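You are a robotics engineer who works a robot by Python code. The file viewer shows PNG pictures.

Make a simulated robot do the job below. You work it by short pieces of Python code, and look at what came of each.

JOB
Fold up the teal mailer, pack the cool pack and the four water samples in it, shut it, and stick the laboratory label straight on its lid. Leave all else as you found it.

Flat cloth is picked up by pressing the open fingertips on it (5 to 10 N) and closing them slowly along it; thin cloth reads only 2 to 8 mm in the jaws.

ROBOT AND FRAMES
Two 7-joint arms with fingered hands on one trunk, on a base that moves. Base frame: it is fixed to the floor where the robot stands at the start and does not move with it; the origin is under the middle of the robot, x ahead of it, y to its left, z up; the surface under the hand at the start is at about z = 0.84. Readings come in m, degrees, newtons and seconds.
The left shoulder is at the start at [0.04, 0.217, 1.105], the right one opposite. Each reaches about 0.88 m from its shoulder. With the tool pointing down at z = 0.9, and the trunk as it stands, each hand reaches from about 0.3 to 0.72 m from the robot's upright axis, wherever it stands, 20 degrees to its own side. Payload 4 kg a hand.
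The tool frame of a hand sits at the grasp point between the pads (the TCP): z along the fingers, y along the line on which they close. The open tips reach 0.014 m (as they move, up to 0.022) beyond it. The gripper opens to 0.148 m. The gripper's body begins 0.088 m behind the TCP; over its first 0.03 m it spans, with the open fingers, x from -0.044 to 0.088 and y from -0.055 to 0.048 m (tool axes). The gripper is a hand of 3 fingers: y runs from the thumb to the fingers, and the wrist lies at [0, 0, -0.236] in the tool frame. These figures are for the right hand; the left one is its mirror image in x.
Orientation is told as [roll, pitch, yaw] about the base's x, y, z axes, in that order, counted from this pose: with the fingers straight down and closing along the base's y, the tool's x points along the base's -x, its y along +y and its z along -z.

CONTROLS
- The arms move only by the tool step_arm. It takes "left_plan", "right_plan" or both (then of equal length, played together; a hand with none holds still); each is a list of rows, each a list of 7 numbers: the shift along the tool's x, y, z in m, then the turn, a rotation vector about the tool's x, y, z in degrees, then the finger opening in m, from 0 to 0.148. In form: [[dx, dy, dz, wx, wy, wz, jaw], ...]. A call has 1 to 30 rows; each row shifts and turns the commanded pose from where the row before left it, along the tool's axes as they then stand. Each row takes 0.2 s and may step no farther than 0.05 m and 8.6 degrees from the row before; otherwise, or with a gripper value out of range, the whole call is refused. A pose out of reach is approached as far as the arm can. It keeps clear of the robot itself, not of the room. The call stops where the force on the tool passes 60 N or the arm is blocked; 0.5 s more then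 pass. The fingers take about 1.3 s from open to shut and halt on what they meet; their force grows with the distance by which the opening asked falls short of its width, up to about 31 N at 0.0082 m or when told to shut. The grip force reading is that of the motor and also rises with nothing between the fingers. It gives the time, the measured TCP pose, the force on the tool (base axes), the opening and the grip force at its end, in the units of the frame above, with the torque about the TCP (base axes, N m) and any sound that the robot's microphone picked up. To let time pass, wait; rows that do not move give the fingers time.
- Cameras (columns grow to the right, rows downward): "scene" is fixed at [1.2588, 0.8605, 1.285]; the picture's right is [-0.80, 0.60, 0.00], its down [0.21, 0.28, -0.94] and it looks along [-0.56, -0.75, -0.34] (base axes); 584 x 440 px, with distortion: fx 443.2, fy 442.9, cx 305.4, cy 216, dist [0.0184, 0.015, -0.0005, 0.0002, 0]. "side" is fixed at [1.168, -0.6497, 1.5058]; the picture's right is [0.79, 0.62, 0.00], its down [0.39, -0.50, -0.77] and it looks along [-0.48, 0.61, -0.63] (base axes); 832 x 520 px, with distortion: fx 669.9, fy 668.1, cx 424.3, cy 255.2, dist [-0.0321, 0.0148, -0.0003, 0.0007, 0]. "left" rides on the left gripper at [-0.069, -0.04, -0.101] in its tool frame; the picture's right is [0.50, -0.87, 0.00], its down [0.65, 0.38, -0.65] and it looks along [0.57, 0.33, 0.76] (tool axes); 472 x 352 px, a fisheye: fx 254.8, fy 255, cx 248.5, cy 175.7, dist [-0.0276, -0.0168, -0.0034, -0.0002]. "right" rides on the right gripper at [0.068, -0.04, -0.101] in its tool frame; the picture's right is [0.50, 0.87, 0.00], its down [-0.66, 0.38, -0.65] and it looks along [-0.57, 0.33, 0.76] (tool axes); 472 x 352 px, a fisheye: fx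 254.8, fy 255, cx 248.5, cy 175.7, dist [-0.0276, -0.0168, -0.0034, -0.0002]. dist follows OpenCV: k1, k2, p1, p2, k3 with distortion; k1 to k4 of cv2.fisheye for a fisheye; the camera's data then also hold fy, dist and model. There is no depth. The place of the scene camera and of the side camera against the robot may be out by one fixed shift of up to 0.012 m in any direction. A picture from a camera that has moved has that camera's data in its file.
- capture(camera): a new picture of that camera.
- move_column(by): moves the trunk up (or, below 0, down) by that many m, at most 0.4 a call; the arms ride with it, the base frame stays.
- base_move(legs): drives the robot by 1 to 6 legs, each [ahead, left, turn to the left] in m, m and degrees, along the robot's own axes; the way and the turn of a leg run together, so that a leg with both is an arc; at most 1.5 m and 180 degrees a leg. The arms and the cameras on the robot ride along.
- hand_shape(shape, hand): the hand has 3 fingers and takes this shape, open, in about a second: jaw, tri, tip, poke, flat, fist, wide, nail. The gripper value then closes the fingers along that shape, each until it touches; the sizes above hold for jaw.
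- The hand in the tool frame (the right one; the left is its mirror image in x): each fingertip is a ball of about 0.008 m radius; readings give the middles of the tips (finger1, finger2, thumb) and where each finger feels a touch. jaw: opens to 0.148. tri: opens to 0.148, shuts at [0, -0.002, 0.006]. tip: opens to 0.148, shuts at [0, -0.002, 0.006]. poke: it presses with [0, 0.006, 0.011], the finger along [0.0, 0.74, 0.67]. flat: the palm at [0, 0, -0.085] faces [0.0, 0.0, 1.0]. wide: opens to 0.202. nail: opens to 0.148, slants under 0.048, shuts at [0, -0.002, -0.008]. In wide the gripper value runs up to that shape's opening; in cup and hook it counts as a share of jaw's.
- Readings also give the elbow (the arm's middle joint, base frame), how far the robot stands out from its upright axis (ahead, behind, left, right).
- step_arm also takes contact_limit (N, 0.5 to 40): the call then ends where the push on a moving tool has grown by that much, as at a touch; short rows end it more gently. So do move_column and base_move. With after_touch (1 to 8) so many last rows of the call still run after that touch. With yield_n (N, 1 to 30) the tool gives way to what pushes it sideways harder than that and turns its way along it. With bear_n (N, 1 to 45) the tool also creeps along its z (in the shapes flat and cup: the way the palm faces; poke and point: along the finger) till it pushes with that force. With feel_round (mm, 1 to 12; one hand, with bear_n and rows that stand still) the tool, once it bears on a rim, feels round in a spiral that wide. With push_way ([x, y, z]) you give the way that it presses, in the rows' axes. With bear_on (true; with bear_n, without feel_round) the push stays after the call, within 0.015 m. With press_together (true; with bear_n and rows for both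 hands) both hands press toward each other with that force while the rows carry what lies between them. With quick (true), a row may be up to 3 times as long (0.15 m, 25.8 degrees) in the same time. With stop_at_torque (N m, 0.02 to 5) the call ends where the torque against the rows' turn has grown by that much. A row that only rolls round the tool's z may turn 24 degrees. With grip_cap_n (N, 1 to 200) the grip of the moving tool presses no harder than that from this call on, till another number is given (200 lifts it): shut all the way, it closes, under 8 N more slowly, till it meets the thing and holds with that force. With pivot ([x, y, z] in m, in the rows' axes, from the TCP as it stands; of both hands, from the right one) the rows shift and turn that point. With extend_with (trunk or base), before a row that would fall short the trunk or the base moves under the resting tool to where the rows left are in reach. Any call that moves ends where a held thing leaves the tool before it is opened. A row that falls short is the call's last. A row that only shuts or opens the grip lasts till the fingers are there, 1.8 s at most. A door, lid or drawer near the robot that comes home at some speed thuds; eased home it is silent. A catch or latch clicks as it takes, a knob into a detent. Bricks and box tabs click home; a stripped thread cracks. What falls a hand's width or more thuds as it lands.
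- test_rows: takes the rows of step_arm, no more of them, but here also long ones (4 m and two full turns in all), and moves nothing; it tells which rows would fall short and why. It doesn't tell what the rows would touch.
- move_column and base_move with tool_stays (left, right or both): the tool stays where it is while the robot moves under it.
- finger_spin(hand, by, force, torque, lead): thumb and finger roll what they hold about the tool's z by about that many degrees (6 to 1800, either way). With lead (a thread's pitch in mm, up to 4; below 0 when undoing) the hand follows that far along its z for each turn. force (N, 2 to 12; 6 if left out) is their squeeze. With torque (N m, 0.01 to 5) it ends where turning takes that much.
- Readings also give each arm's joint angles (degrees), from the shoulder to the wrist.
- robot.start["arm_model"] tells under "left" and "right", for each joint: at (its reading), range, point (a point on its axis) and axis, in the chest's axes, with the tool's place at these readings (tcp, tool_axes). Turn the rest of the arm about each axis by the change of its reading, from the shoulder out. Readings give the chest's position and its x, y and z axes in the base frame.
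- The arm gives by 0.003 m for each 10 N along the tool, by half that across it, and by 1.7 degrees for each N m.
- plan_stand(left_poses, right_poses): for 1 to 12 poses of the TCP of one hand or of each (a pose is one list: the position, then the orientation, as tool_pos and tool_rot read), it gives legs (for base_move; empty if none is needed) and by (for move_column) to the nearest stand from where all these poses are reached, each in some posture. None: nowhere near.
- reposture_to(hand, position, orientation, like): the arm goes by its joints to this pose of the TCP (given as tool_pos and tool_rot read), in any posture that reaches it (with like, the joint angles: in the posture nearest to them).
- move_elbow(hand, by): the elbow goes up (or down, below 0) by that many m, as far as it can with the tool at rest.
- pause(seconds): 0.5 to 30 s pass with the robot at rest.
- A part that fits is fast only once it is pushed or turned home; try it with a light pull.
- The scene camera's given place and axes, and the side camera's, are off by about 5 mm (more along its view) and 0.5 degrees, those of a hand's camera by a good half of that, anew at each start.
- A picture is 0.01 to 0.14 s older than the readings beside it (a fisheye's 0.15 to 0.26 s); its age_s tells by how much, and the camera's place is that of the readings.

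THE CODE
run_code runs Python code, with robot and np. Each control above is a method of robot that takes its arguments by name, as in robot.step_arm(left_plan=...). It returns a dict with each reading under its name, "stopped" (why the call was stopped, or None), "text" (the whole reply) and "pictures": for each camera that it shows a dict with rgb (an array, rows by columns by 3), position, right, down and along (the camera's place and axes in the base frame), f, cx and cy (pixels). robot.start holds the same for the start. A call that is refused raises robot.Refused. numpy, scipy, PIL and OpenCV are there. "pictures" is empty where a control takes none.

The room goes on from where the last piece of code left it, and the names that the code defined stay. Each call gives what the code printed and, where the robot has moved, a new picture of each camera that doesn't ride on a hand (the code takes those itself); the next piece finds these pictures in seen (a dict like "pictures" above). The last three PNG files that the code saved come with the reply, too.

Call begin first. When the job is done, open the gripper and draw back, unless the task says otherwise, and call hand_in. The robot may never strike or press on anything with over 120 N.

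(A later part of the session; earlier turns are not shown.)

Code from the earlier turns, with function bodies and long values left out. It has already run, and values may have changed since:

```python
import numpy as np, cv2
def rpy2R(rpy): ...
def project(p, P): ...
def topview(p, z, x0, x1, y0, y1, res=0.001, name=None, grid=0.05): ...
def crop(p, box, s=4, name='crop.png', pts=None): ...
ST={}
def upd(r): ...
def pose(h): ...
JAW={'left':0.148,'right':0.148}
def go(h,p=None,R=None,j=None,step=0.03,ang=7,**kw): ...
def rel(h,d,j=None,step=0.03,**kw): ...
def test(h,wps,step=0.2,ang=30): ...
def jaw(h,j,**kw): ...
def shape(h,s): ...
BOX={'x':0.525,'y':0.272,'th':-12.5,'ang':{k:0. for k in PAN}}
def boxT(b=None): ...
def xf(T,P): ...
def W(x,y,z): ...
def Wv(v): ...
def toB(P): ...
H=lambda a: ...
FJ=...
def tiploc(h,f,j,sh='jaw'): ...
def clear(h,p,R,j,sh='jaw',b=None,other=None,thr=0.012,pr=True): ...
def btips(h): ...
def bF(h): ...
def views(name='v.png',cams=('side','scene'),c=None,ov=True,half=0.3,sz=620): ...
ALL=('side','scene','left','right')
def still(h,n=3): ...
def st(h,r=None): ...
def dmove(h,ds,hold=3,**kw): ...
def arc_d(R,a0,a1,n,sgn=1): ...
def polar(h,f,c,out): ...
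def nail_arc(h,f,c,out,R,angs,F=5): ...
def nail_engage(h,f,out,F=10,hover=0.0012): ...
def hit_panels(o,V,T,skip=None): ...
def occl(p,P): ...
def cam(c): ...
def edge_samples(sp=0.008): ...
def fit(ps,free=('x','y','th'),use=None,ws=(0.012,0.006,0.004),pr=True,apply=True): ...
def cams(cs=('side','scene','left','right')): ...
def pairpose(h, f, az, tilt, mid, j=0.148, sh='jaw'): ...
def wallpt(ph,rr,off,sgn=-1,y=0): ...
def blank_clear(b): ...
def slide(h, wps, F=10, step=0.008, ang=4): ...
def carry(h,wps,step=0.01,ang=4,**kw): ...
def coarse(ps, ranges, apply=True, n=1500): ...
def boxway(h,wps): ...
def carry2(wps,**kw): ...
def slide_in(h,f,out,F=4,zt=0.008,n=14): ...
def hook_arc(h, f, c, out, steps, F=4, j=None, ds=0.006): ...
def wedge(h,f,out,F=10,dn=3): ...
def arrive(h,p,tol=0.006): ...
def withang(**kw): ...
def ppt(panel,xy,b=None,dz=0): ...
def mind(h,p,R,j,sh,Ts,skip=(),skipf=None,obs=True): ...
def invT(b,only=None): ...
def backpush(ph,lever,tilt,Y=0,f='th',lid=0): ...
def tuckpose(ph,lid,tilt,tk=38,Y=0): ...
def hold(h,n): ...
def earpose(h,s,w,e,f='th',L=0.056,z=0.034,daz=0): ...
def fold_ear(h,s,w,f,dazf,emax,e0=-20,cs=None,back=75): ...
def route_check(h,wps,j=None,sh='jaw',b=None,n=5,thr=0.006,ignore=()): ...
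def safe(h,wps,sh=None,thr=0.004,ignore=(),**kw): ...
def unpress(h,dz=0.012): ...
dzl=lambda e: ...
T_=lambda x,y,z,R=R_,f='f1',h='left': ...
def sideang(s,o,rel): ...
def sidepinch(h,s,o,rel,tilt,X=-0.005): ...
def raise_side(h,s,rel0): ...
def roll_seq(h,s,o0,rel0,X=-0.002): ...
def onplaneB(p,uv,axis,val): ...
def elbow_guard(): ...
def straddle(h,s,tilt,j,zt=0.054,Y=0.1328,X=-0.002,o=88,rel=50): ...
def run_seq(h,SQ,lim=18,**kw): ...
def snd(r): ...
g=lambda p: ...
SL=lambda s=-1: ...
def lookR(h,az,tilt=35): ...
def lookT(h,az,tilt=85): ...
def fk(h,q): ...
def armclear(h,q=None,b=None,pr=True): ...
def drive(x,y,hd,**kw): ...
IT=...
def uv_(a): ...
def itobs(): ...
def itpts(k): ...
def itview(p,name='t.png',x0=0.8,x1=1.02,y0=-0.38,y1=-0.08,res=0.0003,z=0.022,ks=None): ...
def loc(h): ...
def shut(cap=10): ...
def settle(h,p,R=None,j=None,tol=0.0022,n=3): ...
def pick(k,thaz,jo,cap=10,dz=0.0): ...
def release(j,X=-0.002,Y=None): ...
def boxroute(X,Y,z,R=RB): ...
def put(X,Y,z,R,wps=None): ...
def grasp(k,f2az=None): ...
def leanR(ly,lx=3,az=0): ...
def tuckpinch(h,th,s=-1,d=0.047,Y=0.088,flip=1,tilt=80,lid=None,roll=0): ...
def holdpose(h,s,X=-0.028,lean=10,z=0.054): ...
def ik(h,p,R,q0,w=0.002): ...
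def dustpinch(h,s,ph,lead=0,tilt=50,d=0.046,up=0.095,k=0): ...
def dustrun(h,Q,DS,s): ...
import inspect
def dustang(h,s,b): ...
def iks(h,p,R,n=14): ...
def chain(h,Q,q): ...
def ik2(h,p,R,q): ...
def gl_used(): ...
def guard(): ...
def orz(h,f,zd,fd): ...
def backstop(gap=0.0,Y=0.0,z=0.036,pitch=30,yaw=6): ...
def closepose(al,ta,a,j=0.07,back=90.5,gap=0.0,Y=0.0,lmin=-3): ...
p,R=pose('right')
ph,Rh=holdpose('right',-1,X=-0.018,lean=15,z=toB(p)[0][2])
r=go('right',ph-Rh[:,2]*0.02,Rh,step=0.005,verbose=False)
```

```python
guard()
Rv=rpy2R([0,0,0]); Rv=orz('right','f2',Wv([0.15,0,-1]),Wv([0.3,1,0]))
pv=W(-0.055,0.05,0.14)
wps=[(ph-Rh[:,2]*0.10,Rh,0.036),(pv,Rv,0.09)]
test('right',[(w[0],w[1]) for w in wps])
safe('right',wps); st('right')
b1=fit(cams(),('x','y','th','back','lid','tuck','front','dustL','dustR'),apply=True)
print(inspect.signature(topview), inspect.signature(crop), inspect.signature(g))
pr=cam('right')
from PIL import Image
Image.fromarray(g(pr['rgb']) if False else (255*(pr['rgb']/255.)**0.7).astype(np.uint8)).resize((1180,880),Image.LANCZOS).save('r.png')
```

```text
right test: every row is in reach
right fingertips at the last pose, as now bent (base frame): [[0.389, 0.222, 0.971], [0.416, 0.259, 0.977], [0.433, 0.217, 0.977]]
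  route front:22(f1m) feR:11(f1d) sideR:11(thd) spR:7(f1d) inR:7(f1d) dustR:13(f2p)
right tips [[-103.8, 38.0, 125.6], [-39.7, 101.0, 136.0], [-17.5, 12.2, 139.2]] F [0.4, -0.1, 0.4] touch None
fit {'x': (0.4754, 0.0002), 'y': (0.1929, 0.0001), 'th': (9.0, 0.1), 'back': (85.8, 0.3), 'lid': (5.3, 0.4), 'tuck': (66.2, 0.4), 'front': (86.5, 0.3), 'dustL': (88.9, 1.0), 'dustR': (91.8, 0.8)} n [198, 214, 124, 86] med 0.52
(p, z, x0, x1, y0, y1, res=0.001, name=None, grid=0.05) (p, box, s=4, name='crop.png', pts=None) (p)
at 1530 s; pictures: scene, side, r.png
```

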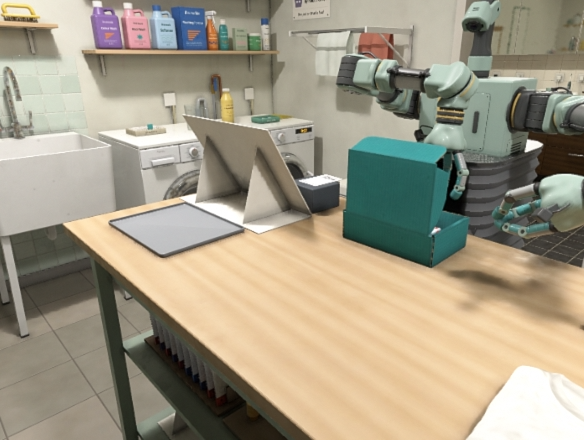

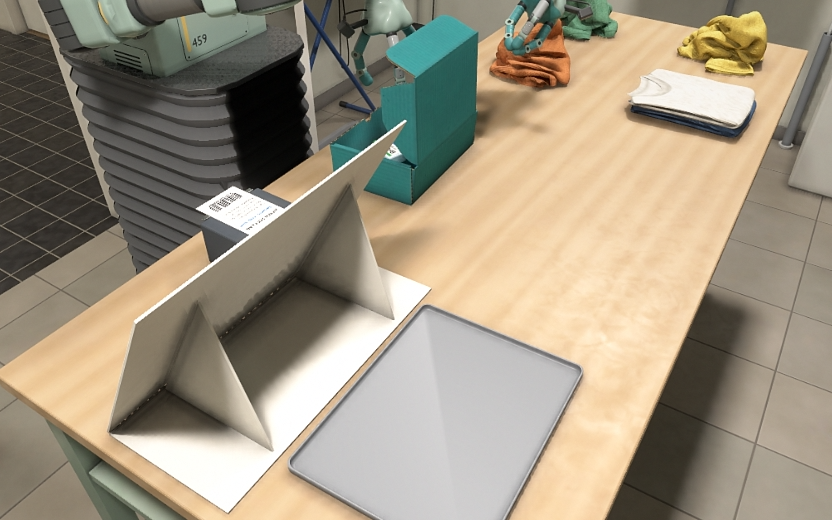

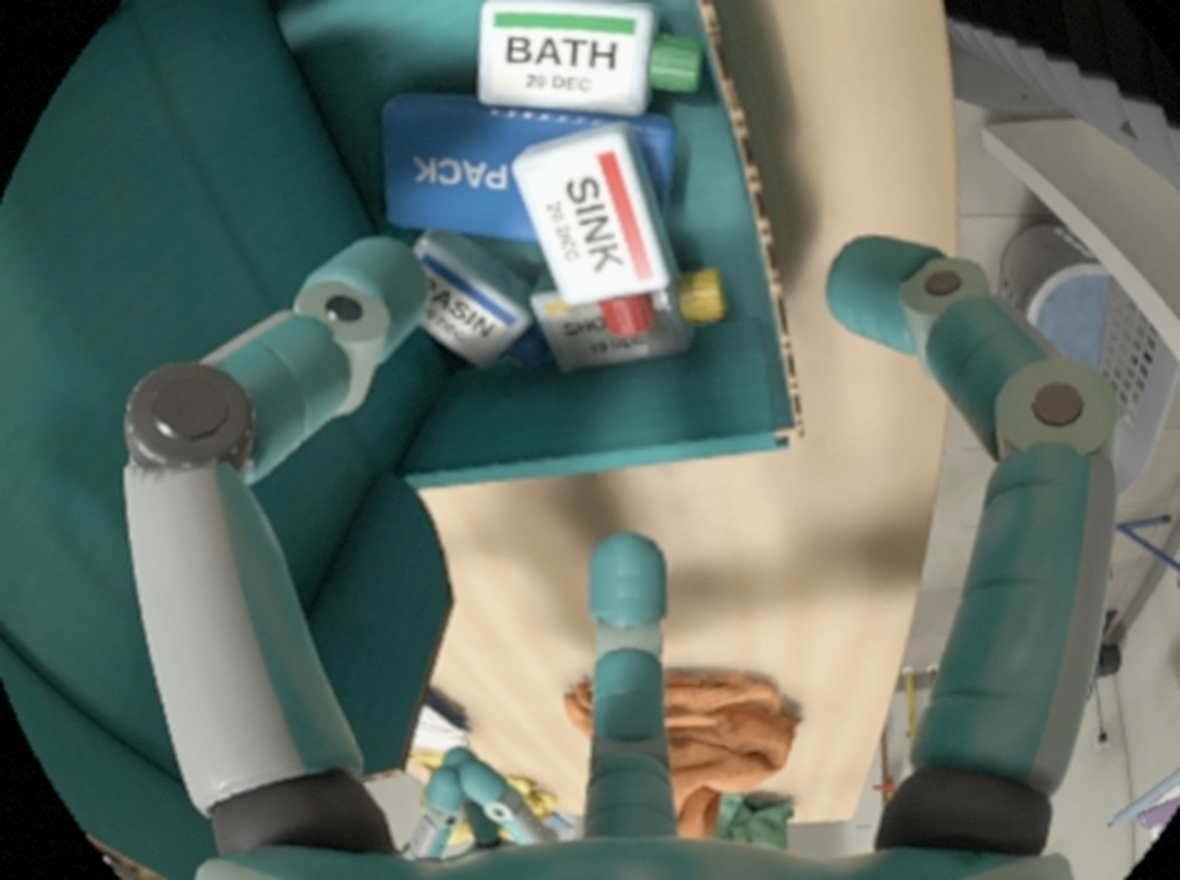

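```python
print(IT)
import cv2
def topB(p,z,name,X0=-0.10,X1=0.10,Y0=-0.135,Y1=0.135,res=0.00025,gam=0.7):
    # image: up=+X, left=+Y
    Xs=np.arange(X1,X0,-res); Ys=np.arange(Y1,Y0,-res); YY,XX=np.meshgrid(Ys,Xs)
    P=xf(boxT(),np.stack([XX.ravel(),YY.ravel(),np.full(XX.size,z)],1))
    uv=np.asarray(project(p,P)).reshape(XX.shape+(2,)).astype(np.float32)
    im=cv2.remap((255*(p['rgb']/255.)**gam).astype(np.uint8),uv[...,0],uv[...,1],cv2.INTER_CUBIC)
    for X_ in np.arange(np.ceil(X0/0.02)*0.02,X1,0.02):
        v=int((X1-X_)/res); cv2.line(im,(0,v),(im.shape[1],v),(255,255,0),1) if abs(round(X_*1000))%40==0 else None; cv2.putText(im,'%d'%round(X_*1000),(2,v-2),0,0.45,(255,0,0),1)
    for Y_ in np.arange(np.ceil(Y0/0.02)*0.02,Y1,0.02):
        u=int((Y1-Y_)/res); cv2.line(im,(u,0),(u,im.shape[0]),(255,255,0),1) if abs(round(Y_*1000))%40==0 else None; cv2.putText(im,'%d'%round(Y_*1000),(u+2,12),0,0.45,(255,0,0),1)
    Image.fromarray(im).save(name); return im
_=topB(pr,0.025,'t1.png'); _=topB(pr,0.045,'t2.png')
```

```text
{}
at 1530 s; pictures: t1.png, t2.png
```

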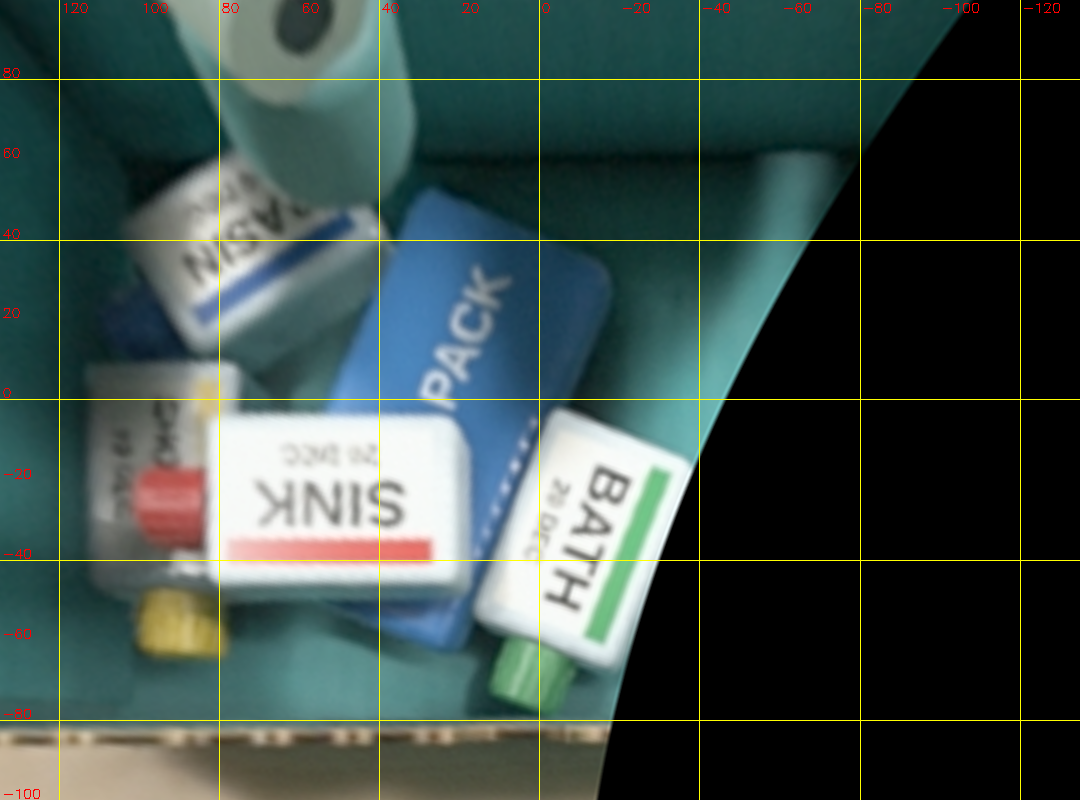

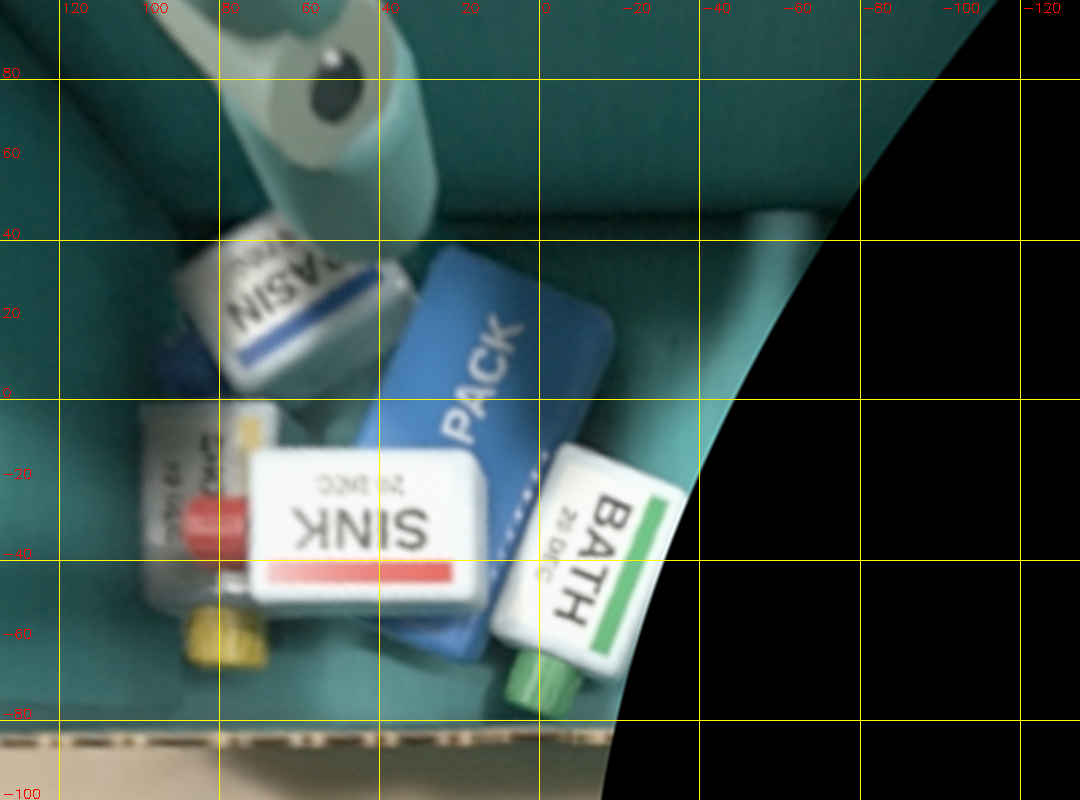

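```python
guard()
def dragpose(X,Y,z,az,tilt=4,j=0.148,h='right'):
    u=np.array([np.cos(np.radians(az)),np.sin(np.radians(az)),0])
    R=orz(h,'f2',Wv(u*np.sin(np.radians(tilt))+[0,0,-np.cos(np.radians(tilt))]),Wv(u))
    return W(X,Y,z)-R@np.array(tiploc(h,'f2',j)),R
def tipsat(h,p,R,j): return np.round([toB(p+R@np.array(tiploc(h,f,j)))[0]*1000 for f in ('f1','f2','th')]).tolist()
for nm_,a_ in (('SHOWER',(-0.024,0.101,0.033,60)),('SHOWER end',(-0.026,0.083,0.033,60)),('BASIN',(0.034,0.076,0.033,30)),('BASIN end',(0.032,0.056,0.033,30)),('BATH',(-0.035,-0.011,0.033,60)),('BATH end',(-0.012,-0.05,0.033,60))):
    for dz in (0,0.07):
        p,R=dragpose(a_[0],a_[1],a_[2]+dz,a_[3]); print(nm_,dz,tipsat('right',p,R,0.148),end=' '); clear('right',p,R,0.148,thr=0.015)
p,R=dragpose(-0.024,0.101,0.033,60); test('right',[(p+[0,0,0.08],R),(p,R)])
```

```text
SHOWER 0 [[-147.0, 30.0, 24.0], [-24.0, 101.0, 33.0], [-24.0, -41.0, 24.0]]   clear base:13(thd) feL:9(f2d) sideL:12(f2d) spL:13(f2m) inL:5(f2d)
SHOWER 0.07 [[-147.0, 30.0, 94.0], [-24.0, 101.0, 103.0], [-24.0, -41.0, 94.0]]   clear 
SHOWER end 0 [[-149.0, 12.0, 24.0], [-26.0, 83.0, 33.0], [-26.0, -59.0, 24.0]]   clear base:13(thd)
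SHOWER end 0.07 [[-149.0, 12.0, 94.0], [-26.0, 83.0, 103.0], [-26.0, -59.0, 94.0]]   clear 
BASIN 0 [[-108.0, 76.0, 24.0], [34.0, 76.0, 33.0], [-37.0, -47.0, 24.0]]   clear base:13(thd) front:3(f1p)
BASIN 0.07 [[-108.0, 76.0, 94.0], [34.0, 76.0, 103.0], [-37.0, -47.0, 94.0]]   clear 
BASIN end 0 [[-110.0, 56.0, 24.0], [32.0, 56.0, 33.0], [-39.0, -67.0, 24.0]]   clear base:13(thd) front:5(f1p)
BASIN end 0.07 [[-110.0, 56.0, 94.0], [32.0, 56.0, 103.0], [-39.0, -67.0, 94.0]]   clear 
BATH 0 [[-158.0, -82.0, 24.0], [-35.0, -11.0, 33.0], [-35.0, -153.0, 24.0]]   clear feR:12(thp) sideR:7(thp) spR:7(thp) inR:13(thp)
BATH 0.07 [[-158.0, -82.0, 94.0], [-35.0, -11.0, 103.0], [-35.0, -153.0, 94.0]]   clear 
BATH end 0 [[-135.0, -121.0, 24.0], [-12.0, -50.0, 33.0], [-12.0, -192.0, 24.0]]   clear 
BATH end 0.07 [[-135.0, -121.0, 94.0], [-12.0, -50.0, 103.0], [-12.0, -192.0, 94.0]]   clear 
right test: every row is in reach
right fingertips at the last pose, as now bent (base frame): [[0.355, 0.205, 0.864], [0.425, 0.261, 0.87], [0.439, 0.171, 0.864]]
at 1533 s; pictures: scene, side
```

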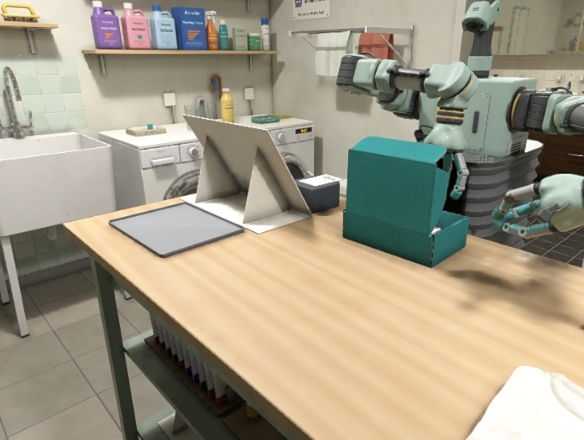

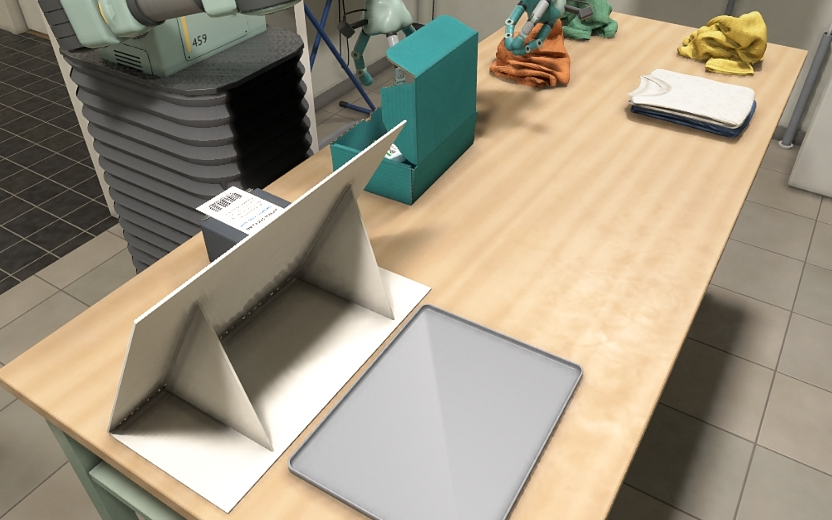

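```python
def rview(name='r.png',h='right',gam=0.7):
    p_=cam(h); Image.fromarray((255*(p_['rgb']/255.)**gam).astype(np.uint8)).resize((1180,880),Image.LANCZOS).save(name); return p_
p,R=dragpose(-0.027,0.101,0.033,55)
safe('right',[(p+[0,0,0.085],R,0.148)]); 
r=go('right',p+[0,0,0.03],R,step=0.01,verbose=False,contact_limit=3); st('right',r); print(settle('right',p+[0,0,0.03],R))
pr=rview(); _=topB(pr,0.025,'t1.png')
```

```text
route 
right tips [[-156.1, 42.9, 55.2], [-26.6, 102.0, 62.7], [-40.0, -38.3, 53.5]] F [0.6, -0.3, 0.4] touch None
[ 0.7 -1.6  0.1]
at 1539 s; pictures: scene, side, r.png, t1.png
```

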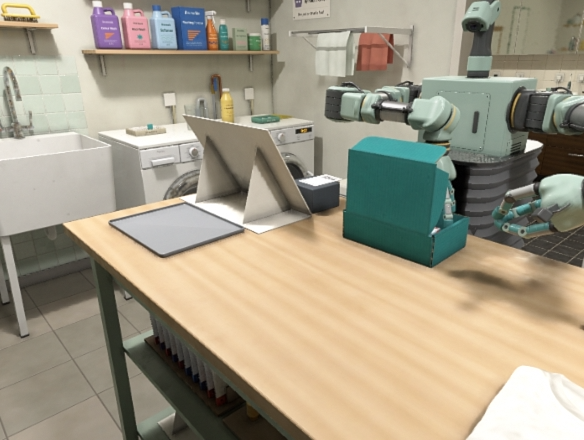

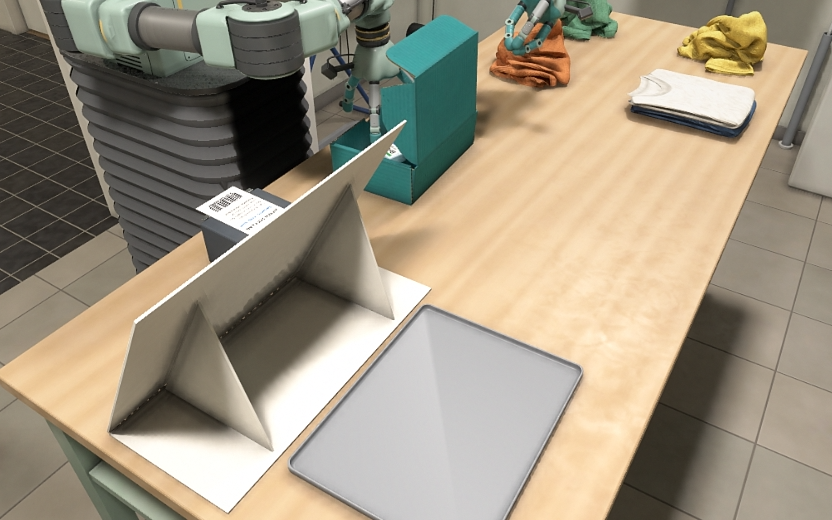

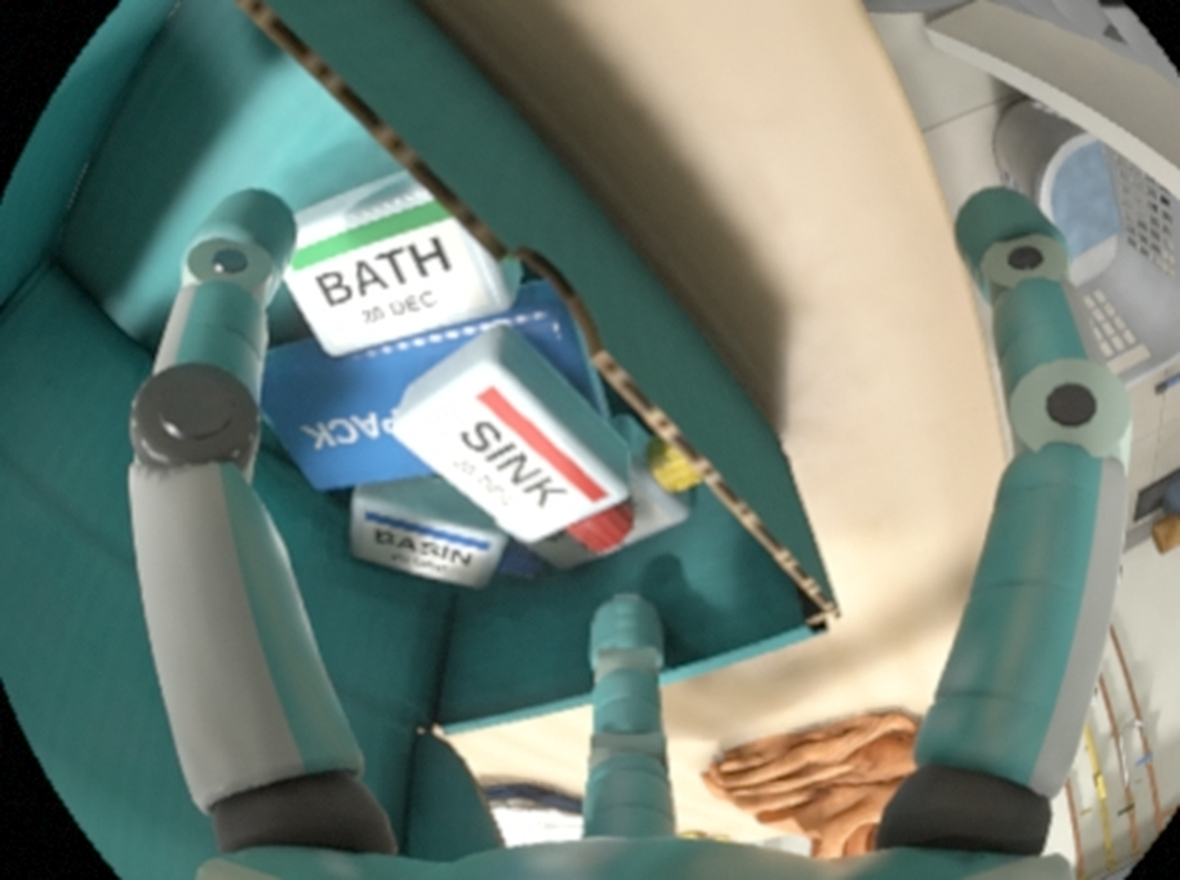

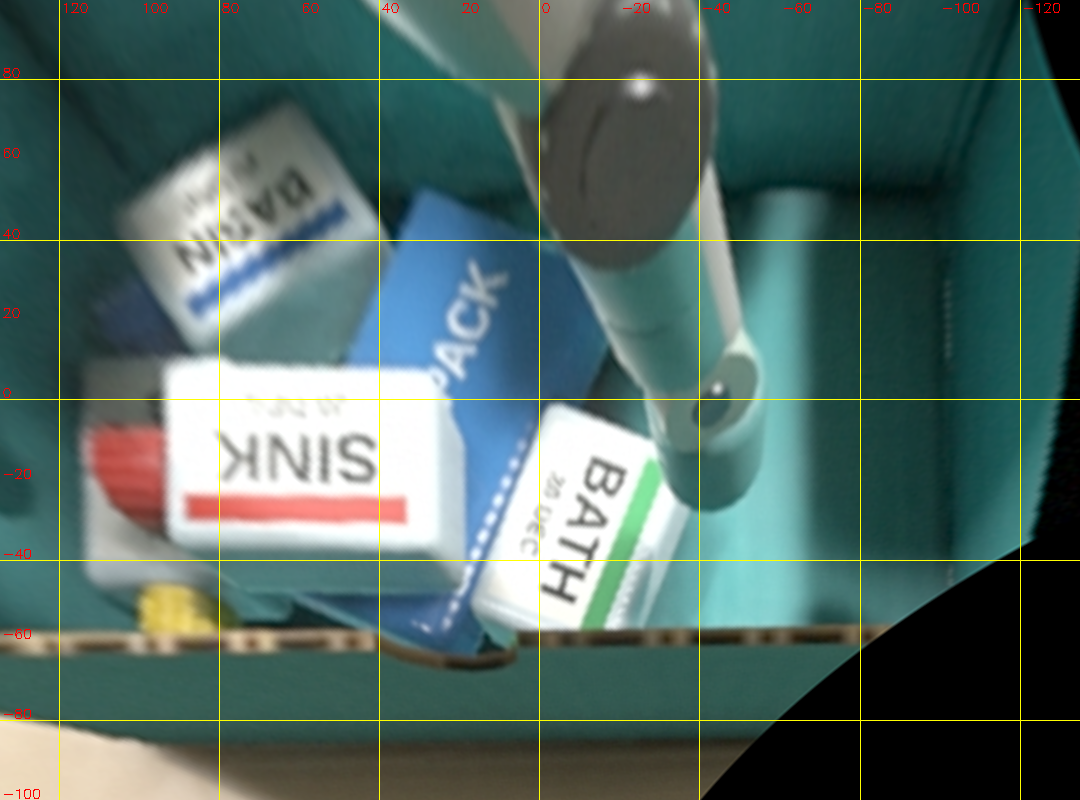

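```python
def touchdown(h,dz=0.04,lim=2.5,step=0.003):
    r=rel(h,[0,0,-dz],step=step,verbose=False,contact_limit=lim); st(h,r); return r
def drag(h,dX,dY,n=4,step=0.002):
    p,R=pose(h); d=R.T@Wv([dX,dY,0]); k_=int(np.ceil(np.linalg.norm(d)/step)); way=[float(x) for x in R.T@[0,0,-1.]]
    rows=[[0,0,0,0,0,0,JAW[h]]]*3+[[*map(float,d/k_),0,0,0,JAW[h]]]*k_
    r=upd(robot.step_arm(**{h+'_plan':rows[:30]},bear_n=n,push_way=way)); st(h,r); return r
r=touchdown('right',0.036)
tz=btips('right')[1][2]
if r['stopped'] and tz<37:
    r=drag('right',-0.001,-0.020,4)
    pr=rview()
```

```text
STOP: stopped in row 13 (right hand): the force on the tool changed by as much as was asked; the commanded pose now 
right tips [[-155.0, 43.8, 22.5], [-26.5, 103.7, 31.9], [-38.9, -37.4, 20.7]] F [0.1, 0.6, 0.9] touch [None, [-26.4, 103.1, 25.1], None]
right tips [[-156.3, 23.7, 20.7], [-27.2, 84.6, 30.2], [-39.9, -57.0, 19.0]] F [-0.4, 2.2, 5.1] touch [None, [-27.4, 82.9, 25.6], None]
at 1549 s; pictures: scene, side, r.png
```

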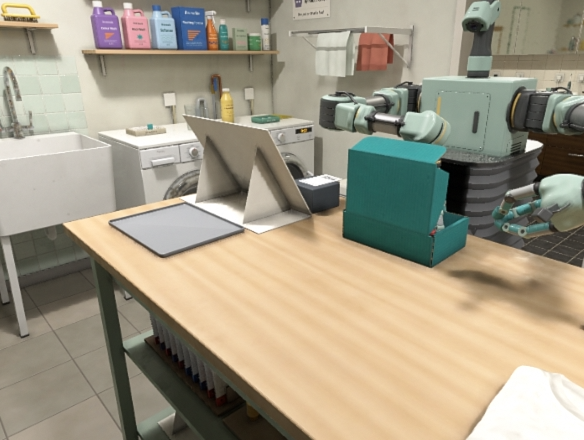

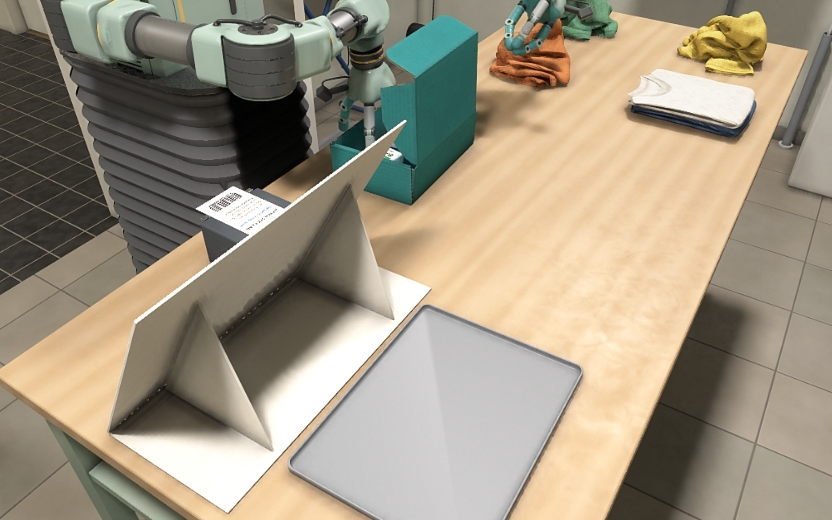

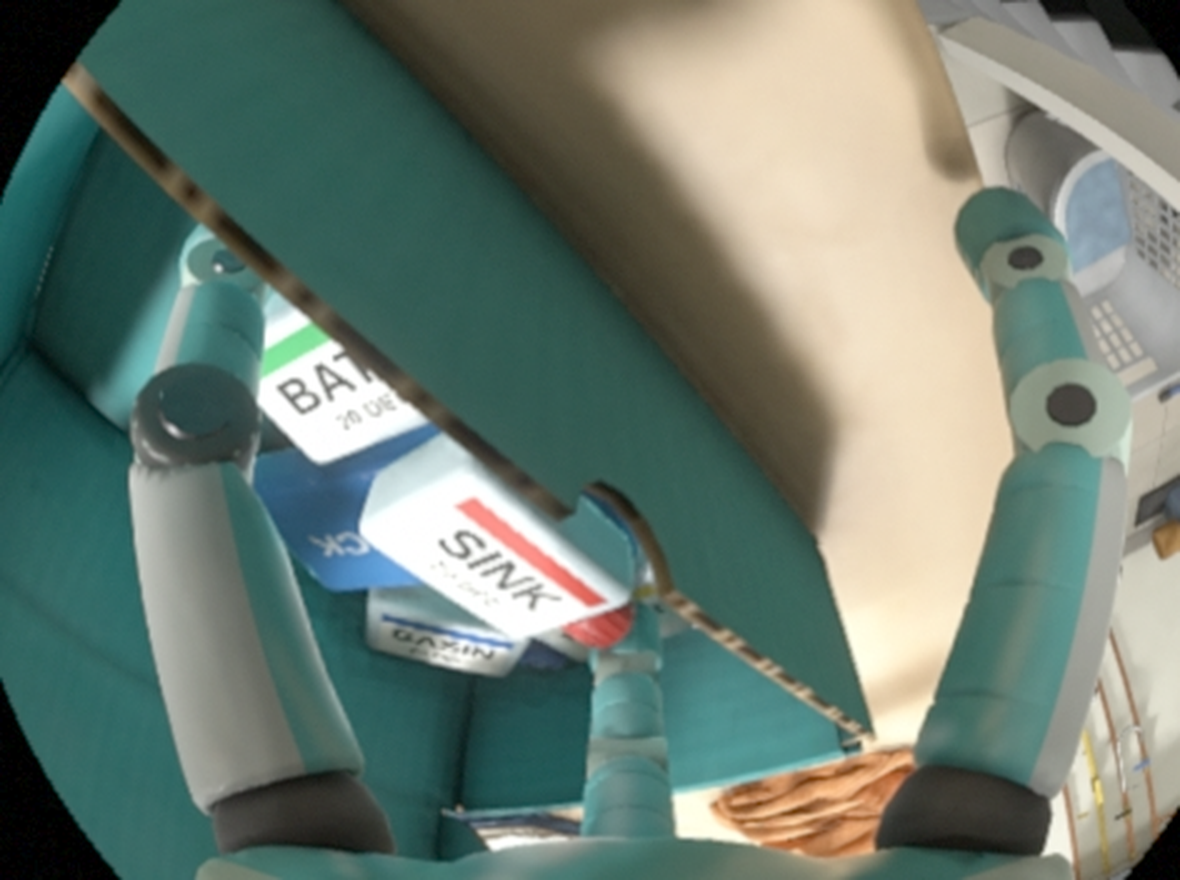

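```python
r=rel('right',[0,0,0.02],step=0.005,verbose=False); st('right',r)
r=rel('right',[0,0,0.075],step=0.015,verbose=False)
pv,Rv=dragpose(0.034,0.076,0.135,35)
safe('right',[(pv,Rv,0.148)])
b1=fit(cams(),('x','y','th'),apply=True)
pr=cam('right'); _=topB(pr,0.025,'t1.png')
```

```text
right tips [[-157.0, 22.3, 38.9], [-29.1, 81.4, 47.8], [-40.7, -58.6, 37.9]] F [0.5, -0.6, 0.6] touch None
  route tuck:10(palm) dustL:25(f2d)
fit {'x': (0.4756, 0.0001), 'y': (0.1928, 0.0001), 'th': (8.9, 0.1)} n [197, 213, 122, 59] med 0.52
at 1558 s; pictures: scene, side, t1.png
```

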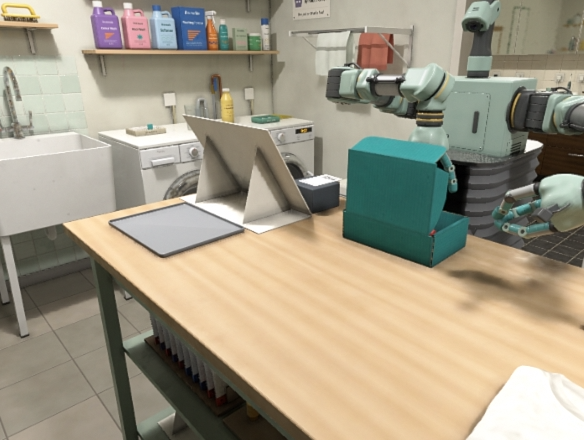

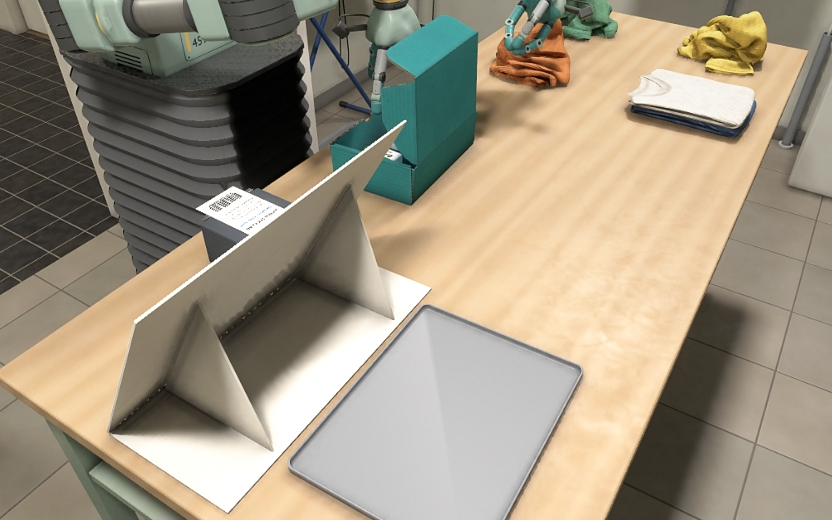

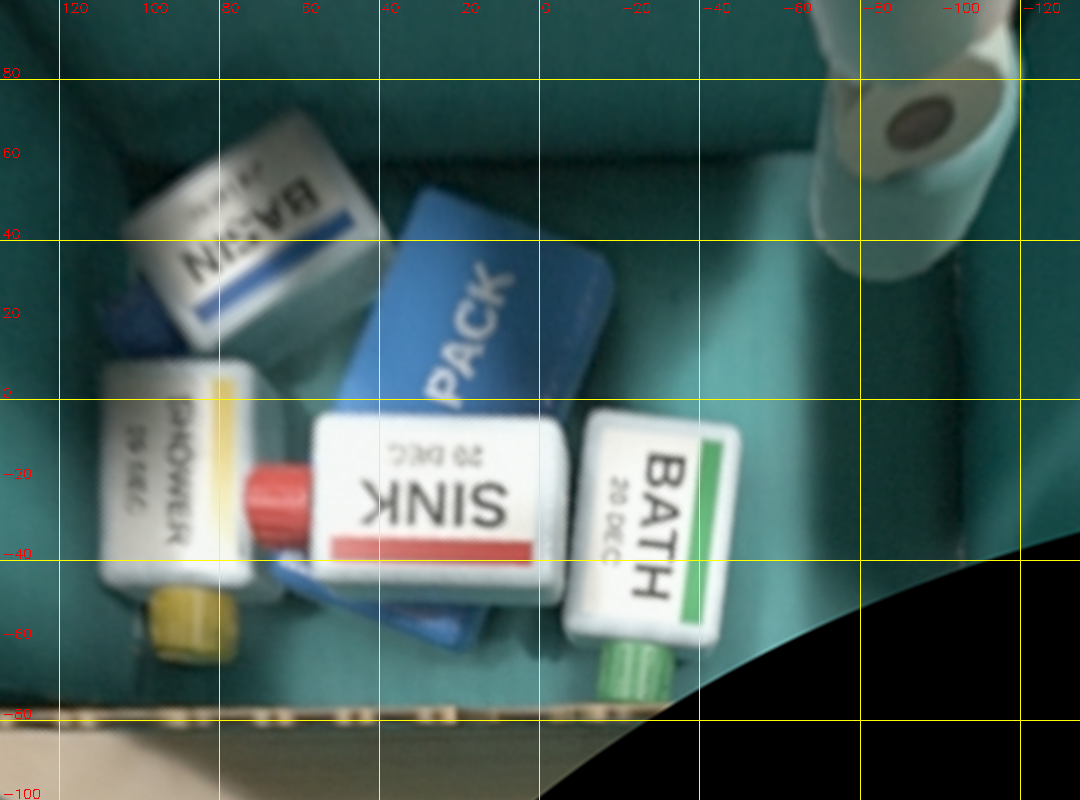

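```python
print(FJ['wide']); print(tiploc('right','f2',0.18,'wide'),tiploc('right','f2',0.202,'wide'))
def dragpose(X,Y,z,az,tilt=4,j=0.148,h='right',sh='jaw'):
    u=np.array([np.cos(np.radians(az)),np.sin(np.radians(az)),0])
    R=orz(h,'f2',Wv(u*np.sin(np.radians(tilt))+[0,0,-np.cos(np.radians(tilt))]),Wv(u))
    return W(X,Y,z)-R@np.array(tiploc(h,'f2',j,sh)),R
def tipsat(h,p,R,j,sh='jaw'): return np.round([toB(p+R@np.array(tiploc(h,f,j,sh)))[0]*1000 for f in ('f1','f2','th')]).tolist()
for j_ in (0.185,0.202):
  for nm_,a_ in (('SHOWER',(-0.022,0.099,0.033,62)),('SHOWER end',(-0.024,0.081,0.033,62)),('BASIN',(0.034,0.076,0.033,35)),('BASIN end',(0.032,0.056,0.033,35)),('BATH',(-0.030,-0.03,0.033,60)),('BATH end',(-0.005,-0.05,0.033,60))):
        p,R=dragpose(*a_,tilt=4,j=j_,sh='wide'); print(j_,nm_,tipsat('right',p,R,j_,'wide'),end=' '); clear('right',p,R,j_,sh='wide',thr=0.015)
```

```text
{0.0: [(0.04, -0.037), (0.018, -0.009), (0.005, 0.006)], 0.08: [(0.067, -0.047), (0.055, -0.013), (0.048, 0.006)], 0.148: [(0.068, -0.047), (0.081, -0.014), (0.082, 0.006)], 0.202: [(0.076, -0.054), (0.098, -0.028), (0.109, -0.012)]}
[-0.0849  0.049  -0.0047] [-0.0944  0.0545 -0.012 ]
0.185 SHOWER [[-169.0, 7.0, 22.0], [-22.0, 99.0, 33.0], [-16.0, -75.0, 22.0]]   clear base:11(thd) feL:11(f2d) sideL:14(f2d) inL:7(f2d) table:14(thd)
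0.185 SHOWER end [[-171.0, -11.0, 22.0], [-24.0, 81.0, 33.0], [-18.0, -93.0, 22.0]]   clear base:11(thd) inR:14(thd) table:14(thd)
0.185 BASIN [[-139.0, 61.0, 22.0], [34.0, 76.0, 33.0], [-39.0, -82.0, 22.0]]   clear base:11(thd) front:12(f1p) table:14(thd)
0.185 BASIN end [[-141.0, 41.0, 22.0], [32.0, 56.0, 33.0], [-41.0, -102.0, 22.0]]   clear base:11(thd) front:14(f1p) feR:8(thd) sideR:12(thd) inR:5(thd) table:14(thd)
0.185 BATH [[-181.0, -117.0, 22.0], [-30.0, -30.0, 33.0], [-30.0, -204.0, 22.0]]   clear table:14(thd)
0.185 BATH end [[-156.0, -137.0, 22.0], [-5.0, -50.0, 33.0], [-5.0, -224.0, 22.0]]   clear table:14(thd)
0.202 SHOWER [[-182.0, -1.0, 22.0], [-22.0, 99.0, 33.0], [-15.0, -89.0, 22.0]]   clear base:10(thd) feL:11(f2d) sideL:14(f2d) inL:7(f2d) table:13(thd)
0.202 SHOWER end [[-184.0, -19.0, 22.0], [-24.0, 81.0, 33.0], [-17.0, -107.0, 22.0]]   clear base:10(thd) feR:2(thd) sideR:6(thd) inR:-1(thd) table:13(thd)
0.202 BASIN [[-154.0, 60.0, 22.0], [34.0, 76.0, 33.0], [-45.0, -95.0, 22.0]]   clear base:10(thd) front:15(f1p) feR:15(thd) inR:11(thd) table:13(thd)
0.202 BASIN end [[-156.0, 40.0, 22.0], [32.0, 56.0, 33.0], [-47.0, -115.0, 22.0]]   clear base:10(thd) feR:-5(thd) sideR:-2(thd) inR:-9(thd) table:13(thd)
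0.202 BATH [[-193.0, -124.0, 22.0], [-30.0, -30.0, 33.0], [-30.0, -218.0, 22.0]]   clear table:13(thd)
0.202 BATH end [[-168.0, -144.0, 22.0], [-5.0, -50.0, 33.0], [-5.0, -238.0, 22.0]]   clear spR:11(f2p) inR:11(f2p) table:13(thd)
at 1558 s; pictures: none, as the robot has not moved
```

```python
guard()
p,R=dragpose(-0.021,0.097,0.033,62,j=0.185,sh='wide')
safe('right',[(p+[0,0,0.085],R,0.148)])
clear('right',*pose('right'),0.202,sh='wide',thr=0.02)
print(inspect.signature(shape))
shape('right','wide'); jaw('right',0.185); st('right')
r=go('right',p+[0,0,0.022],R,step=0.01,verbose=False,contact_limit=3); st('right',r); print(settle('right',p+[0,0,0.022],R)); st('right')
```

```text
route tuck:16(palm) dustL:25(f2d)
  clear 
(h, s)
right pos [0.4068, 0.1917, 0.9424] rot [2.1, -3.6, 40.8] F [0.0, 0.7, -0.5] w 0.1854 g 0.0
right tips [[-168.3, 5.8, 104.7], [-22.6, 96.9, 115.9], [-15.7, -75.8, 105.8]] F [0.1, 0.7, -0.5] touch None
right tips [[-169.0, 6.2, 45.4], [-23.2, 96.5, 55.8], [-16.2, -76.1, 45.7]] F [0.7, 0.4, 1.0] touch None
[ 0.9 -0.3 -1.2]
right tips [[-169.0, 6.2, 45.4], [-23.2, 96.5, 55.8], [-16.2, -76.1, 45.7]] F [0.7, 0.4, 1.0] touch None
at 1568 s; pictures: scene, side
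```

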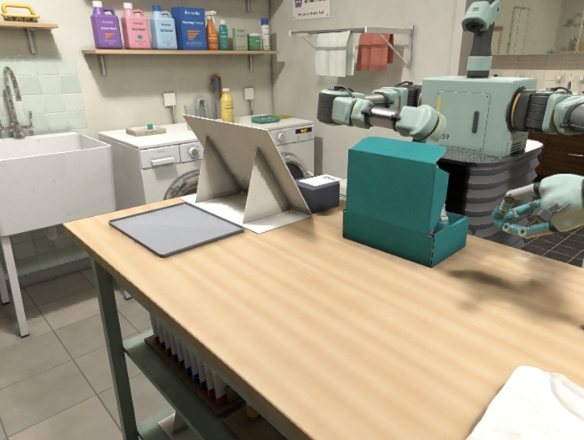

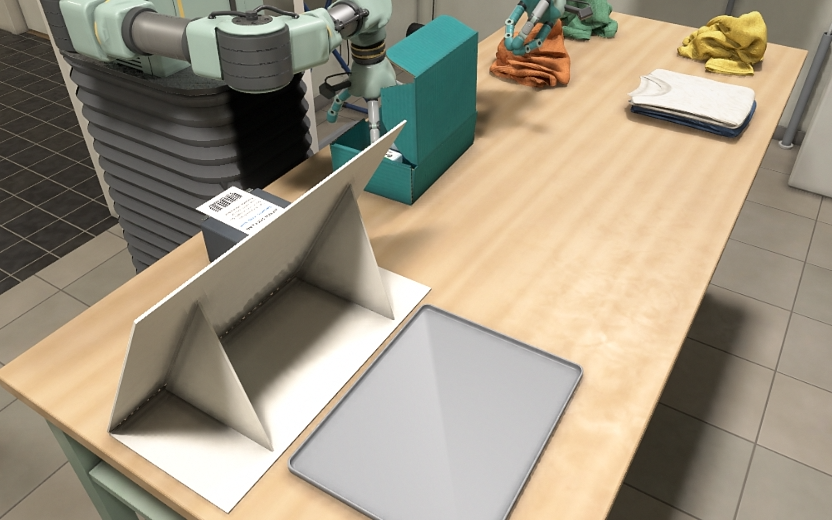

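```python
r=touchdown('right',0.03)
tz=btips('right')[1][2]
if r['stopped'] and tz<37:
    r=drag('right',-0.001,-0.019,5)
    r=rel('right',[0,0,0.02],step=0.005,verbose=False); st('right',r)
    r=rel('right',[0,0,0.07],step=0.015,verbose=False)
    def look():
        pv,Rv=dragpose(0.030,0.076,0.125,38,j=0.185,sh='wide')
        safe('right',[(pv,Rv,0.185)])
        b1=fit(cams(),('x','y','th'),apply=True)
        pr=cam('right'); _=topB(pr,0.025,'t1.png'); return pr
    pr=look()
```

```text
STOP: stopped in row 11 (right hand): the force on the tool changed by as much as was asked; the commanded pose now 
right tips [[-167.6, 6.0, 19.7], [-20.4, 99.1, 32.9], [-14.0, -76.5, 19.9]] F [-1.0, -0.5, 1.3] touch [None, [-21.0, 97.7, 25.9], None]
right tips [[-168.0, -12.4, 15.9], [-22.2, 77.9, 29.9], [-13.7, -94.8, 16.6]] F [0.6, 2.5, 5.6] touch [None, [-21.6, 79.4, 23.8], None]
right tips [[-167.9, -14.4, 34.1], [-21.4, 77.0, 45.8], [-13.5, -96.0, 34.5]] F [0.3, 0.1, -0.4] touch None
  route 
fit {'x': (0.4756, 0.0001), 'y': (0.1925, 0.0001), 'th': (8.9, 0.1)} n [207, 209, 120, 52] med 0.47
at 1584 s; pictures: scene, side, t1.png
```

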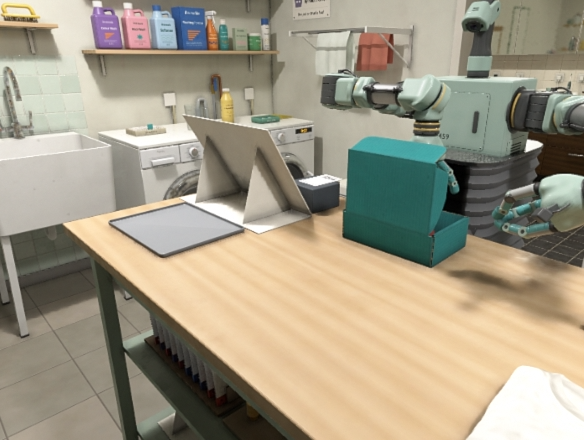

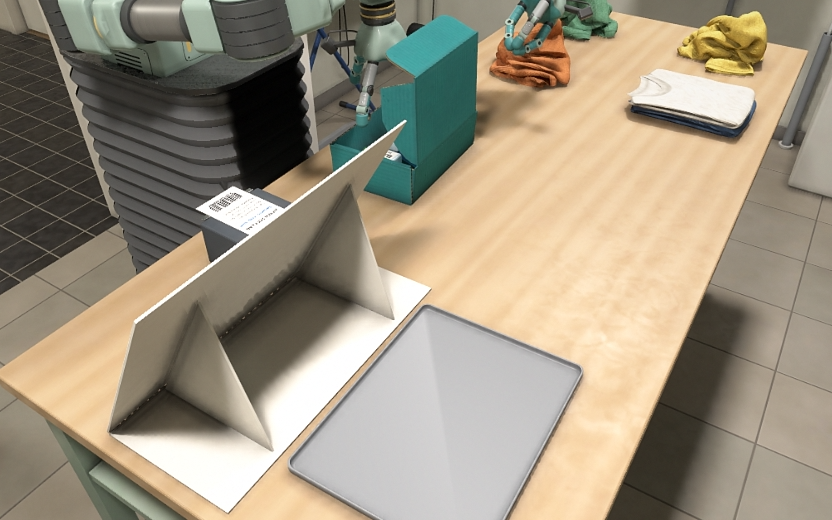

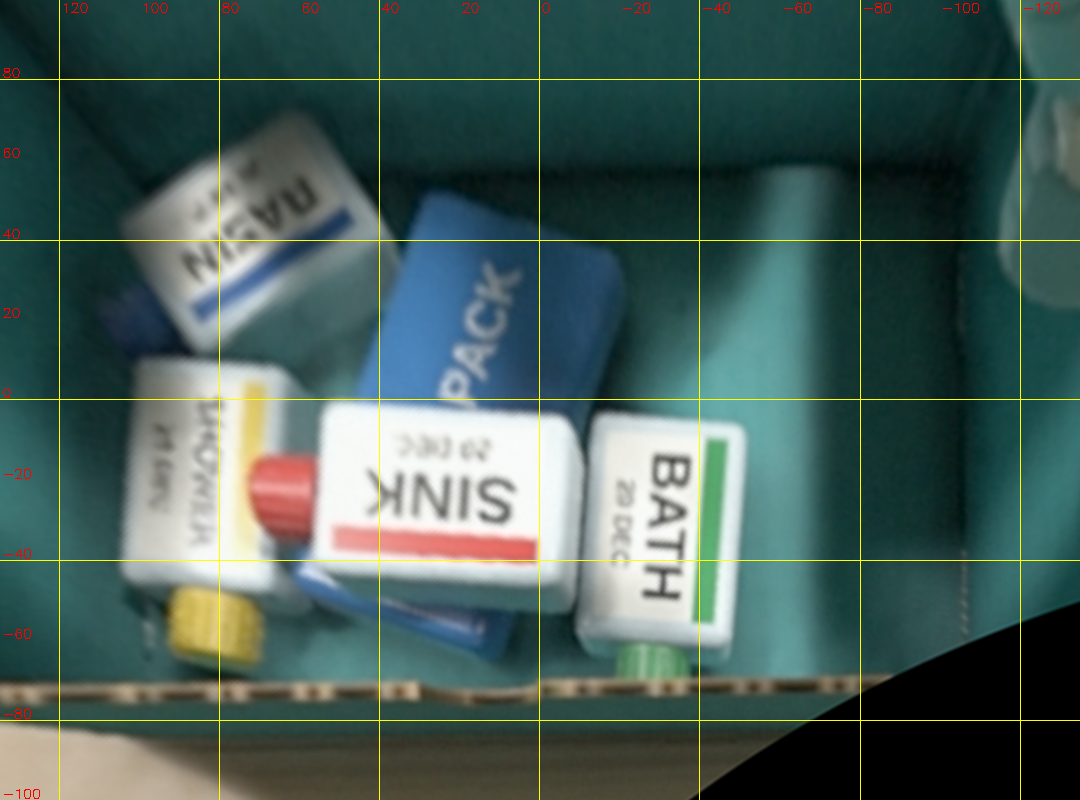

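```python
guard()
p,R=dragpose(0.015,0.054,0.016,35,tilt=0,j=0.148,sh='wide')
for dY in (0,-0.022): 
    p_=p+Wv([0.003*(dY<0),dY,0]); print(tipsat('right',p_,R,0.148,'wide'),end=' '); clear('right',p_,R,0.148,sh='wide',thr=0.02)
safe('right',[(p+[0,0,0.09],R,0.148)])
r=go('right',p+[0,0,0.03],R,step=0.01,verbose=False,contact_limit=3); st('right',r); print(settle('right',p+[0,0,0.03],R,tol=0.0015)); 
r=rel('right',[0,0,p[2]-pose('right')[0][2]],step=0.003,verbose=False,contact_limit=2.5); st('right',r)
pr=rview()
```

```text
[[-126.0, 42.0, 16.0], [15.0, 54.0, 16.0], [-45.0, -75.0, 16.0]]   clear base:4(f2d) front:11(f1p) tuck:16(wrist) table:7(f1d)
[[-123.0, 20.0, 16.0], [18.0, 32.0, 16.0], [-42.0, -97.0, 16.0]]   clear base:4(f2d) front:8(f1p) tuck:13(wrist) feR:13(thm) sideR:16(thm) inR:9(thm) table:7(f1d)
  route tuck:24(palm)
right tips [[-129.6, 39.5, 45.9], [12.7, 53.1, 46.4], [-45.8, -75.8, 46.8]] F [0.6, 0.8, -0.5] touch None
[-0.6 -0.6  0. ]
right tips [[-127.4, 42.8, 17.1], [15.0, 54.9, 17.1], [-44.8, -73.4, 17.7]] F [0.2, -0.7, -0.3] touch None
at 1594 s; pictures: scene, side, r.png
```

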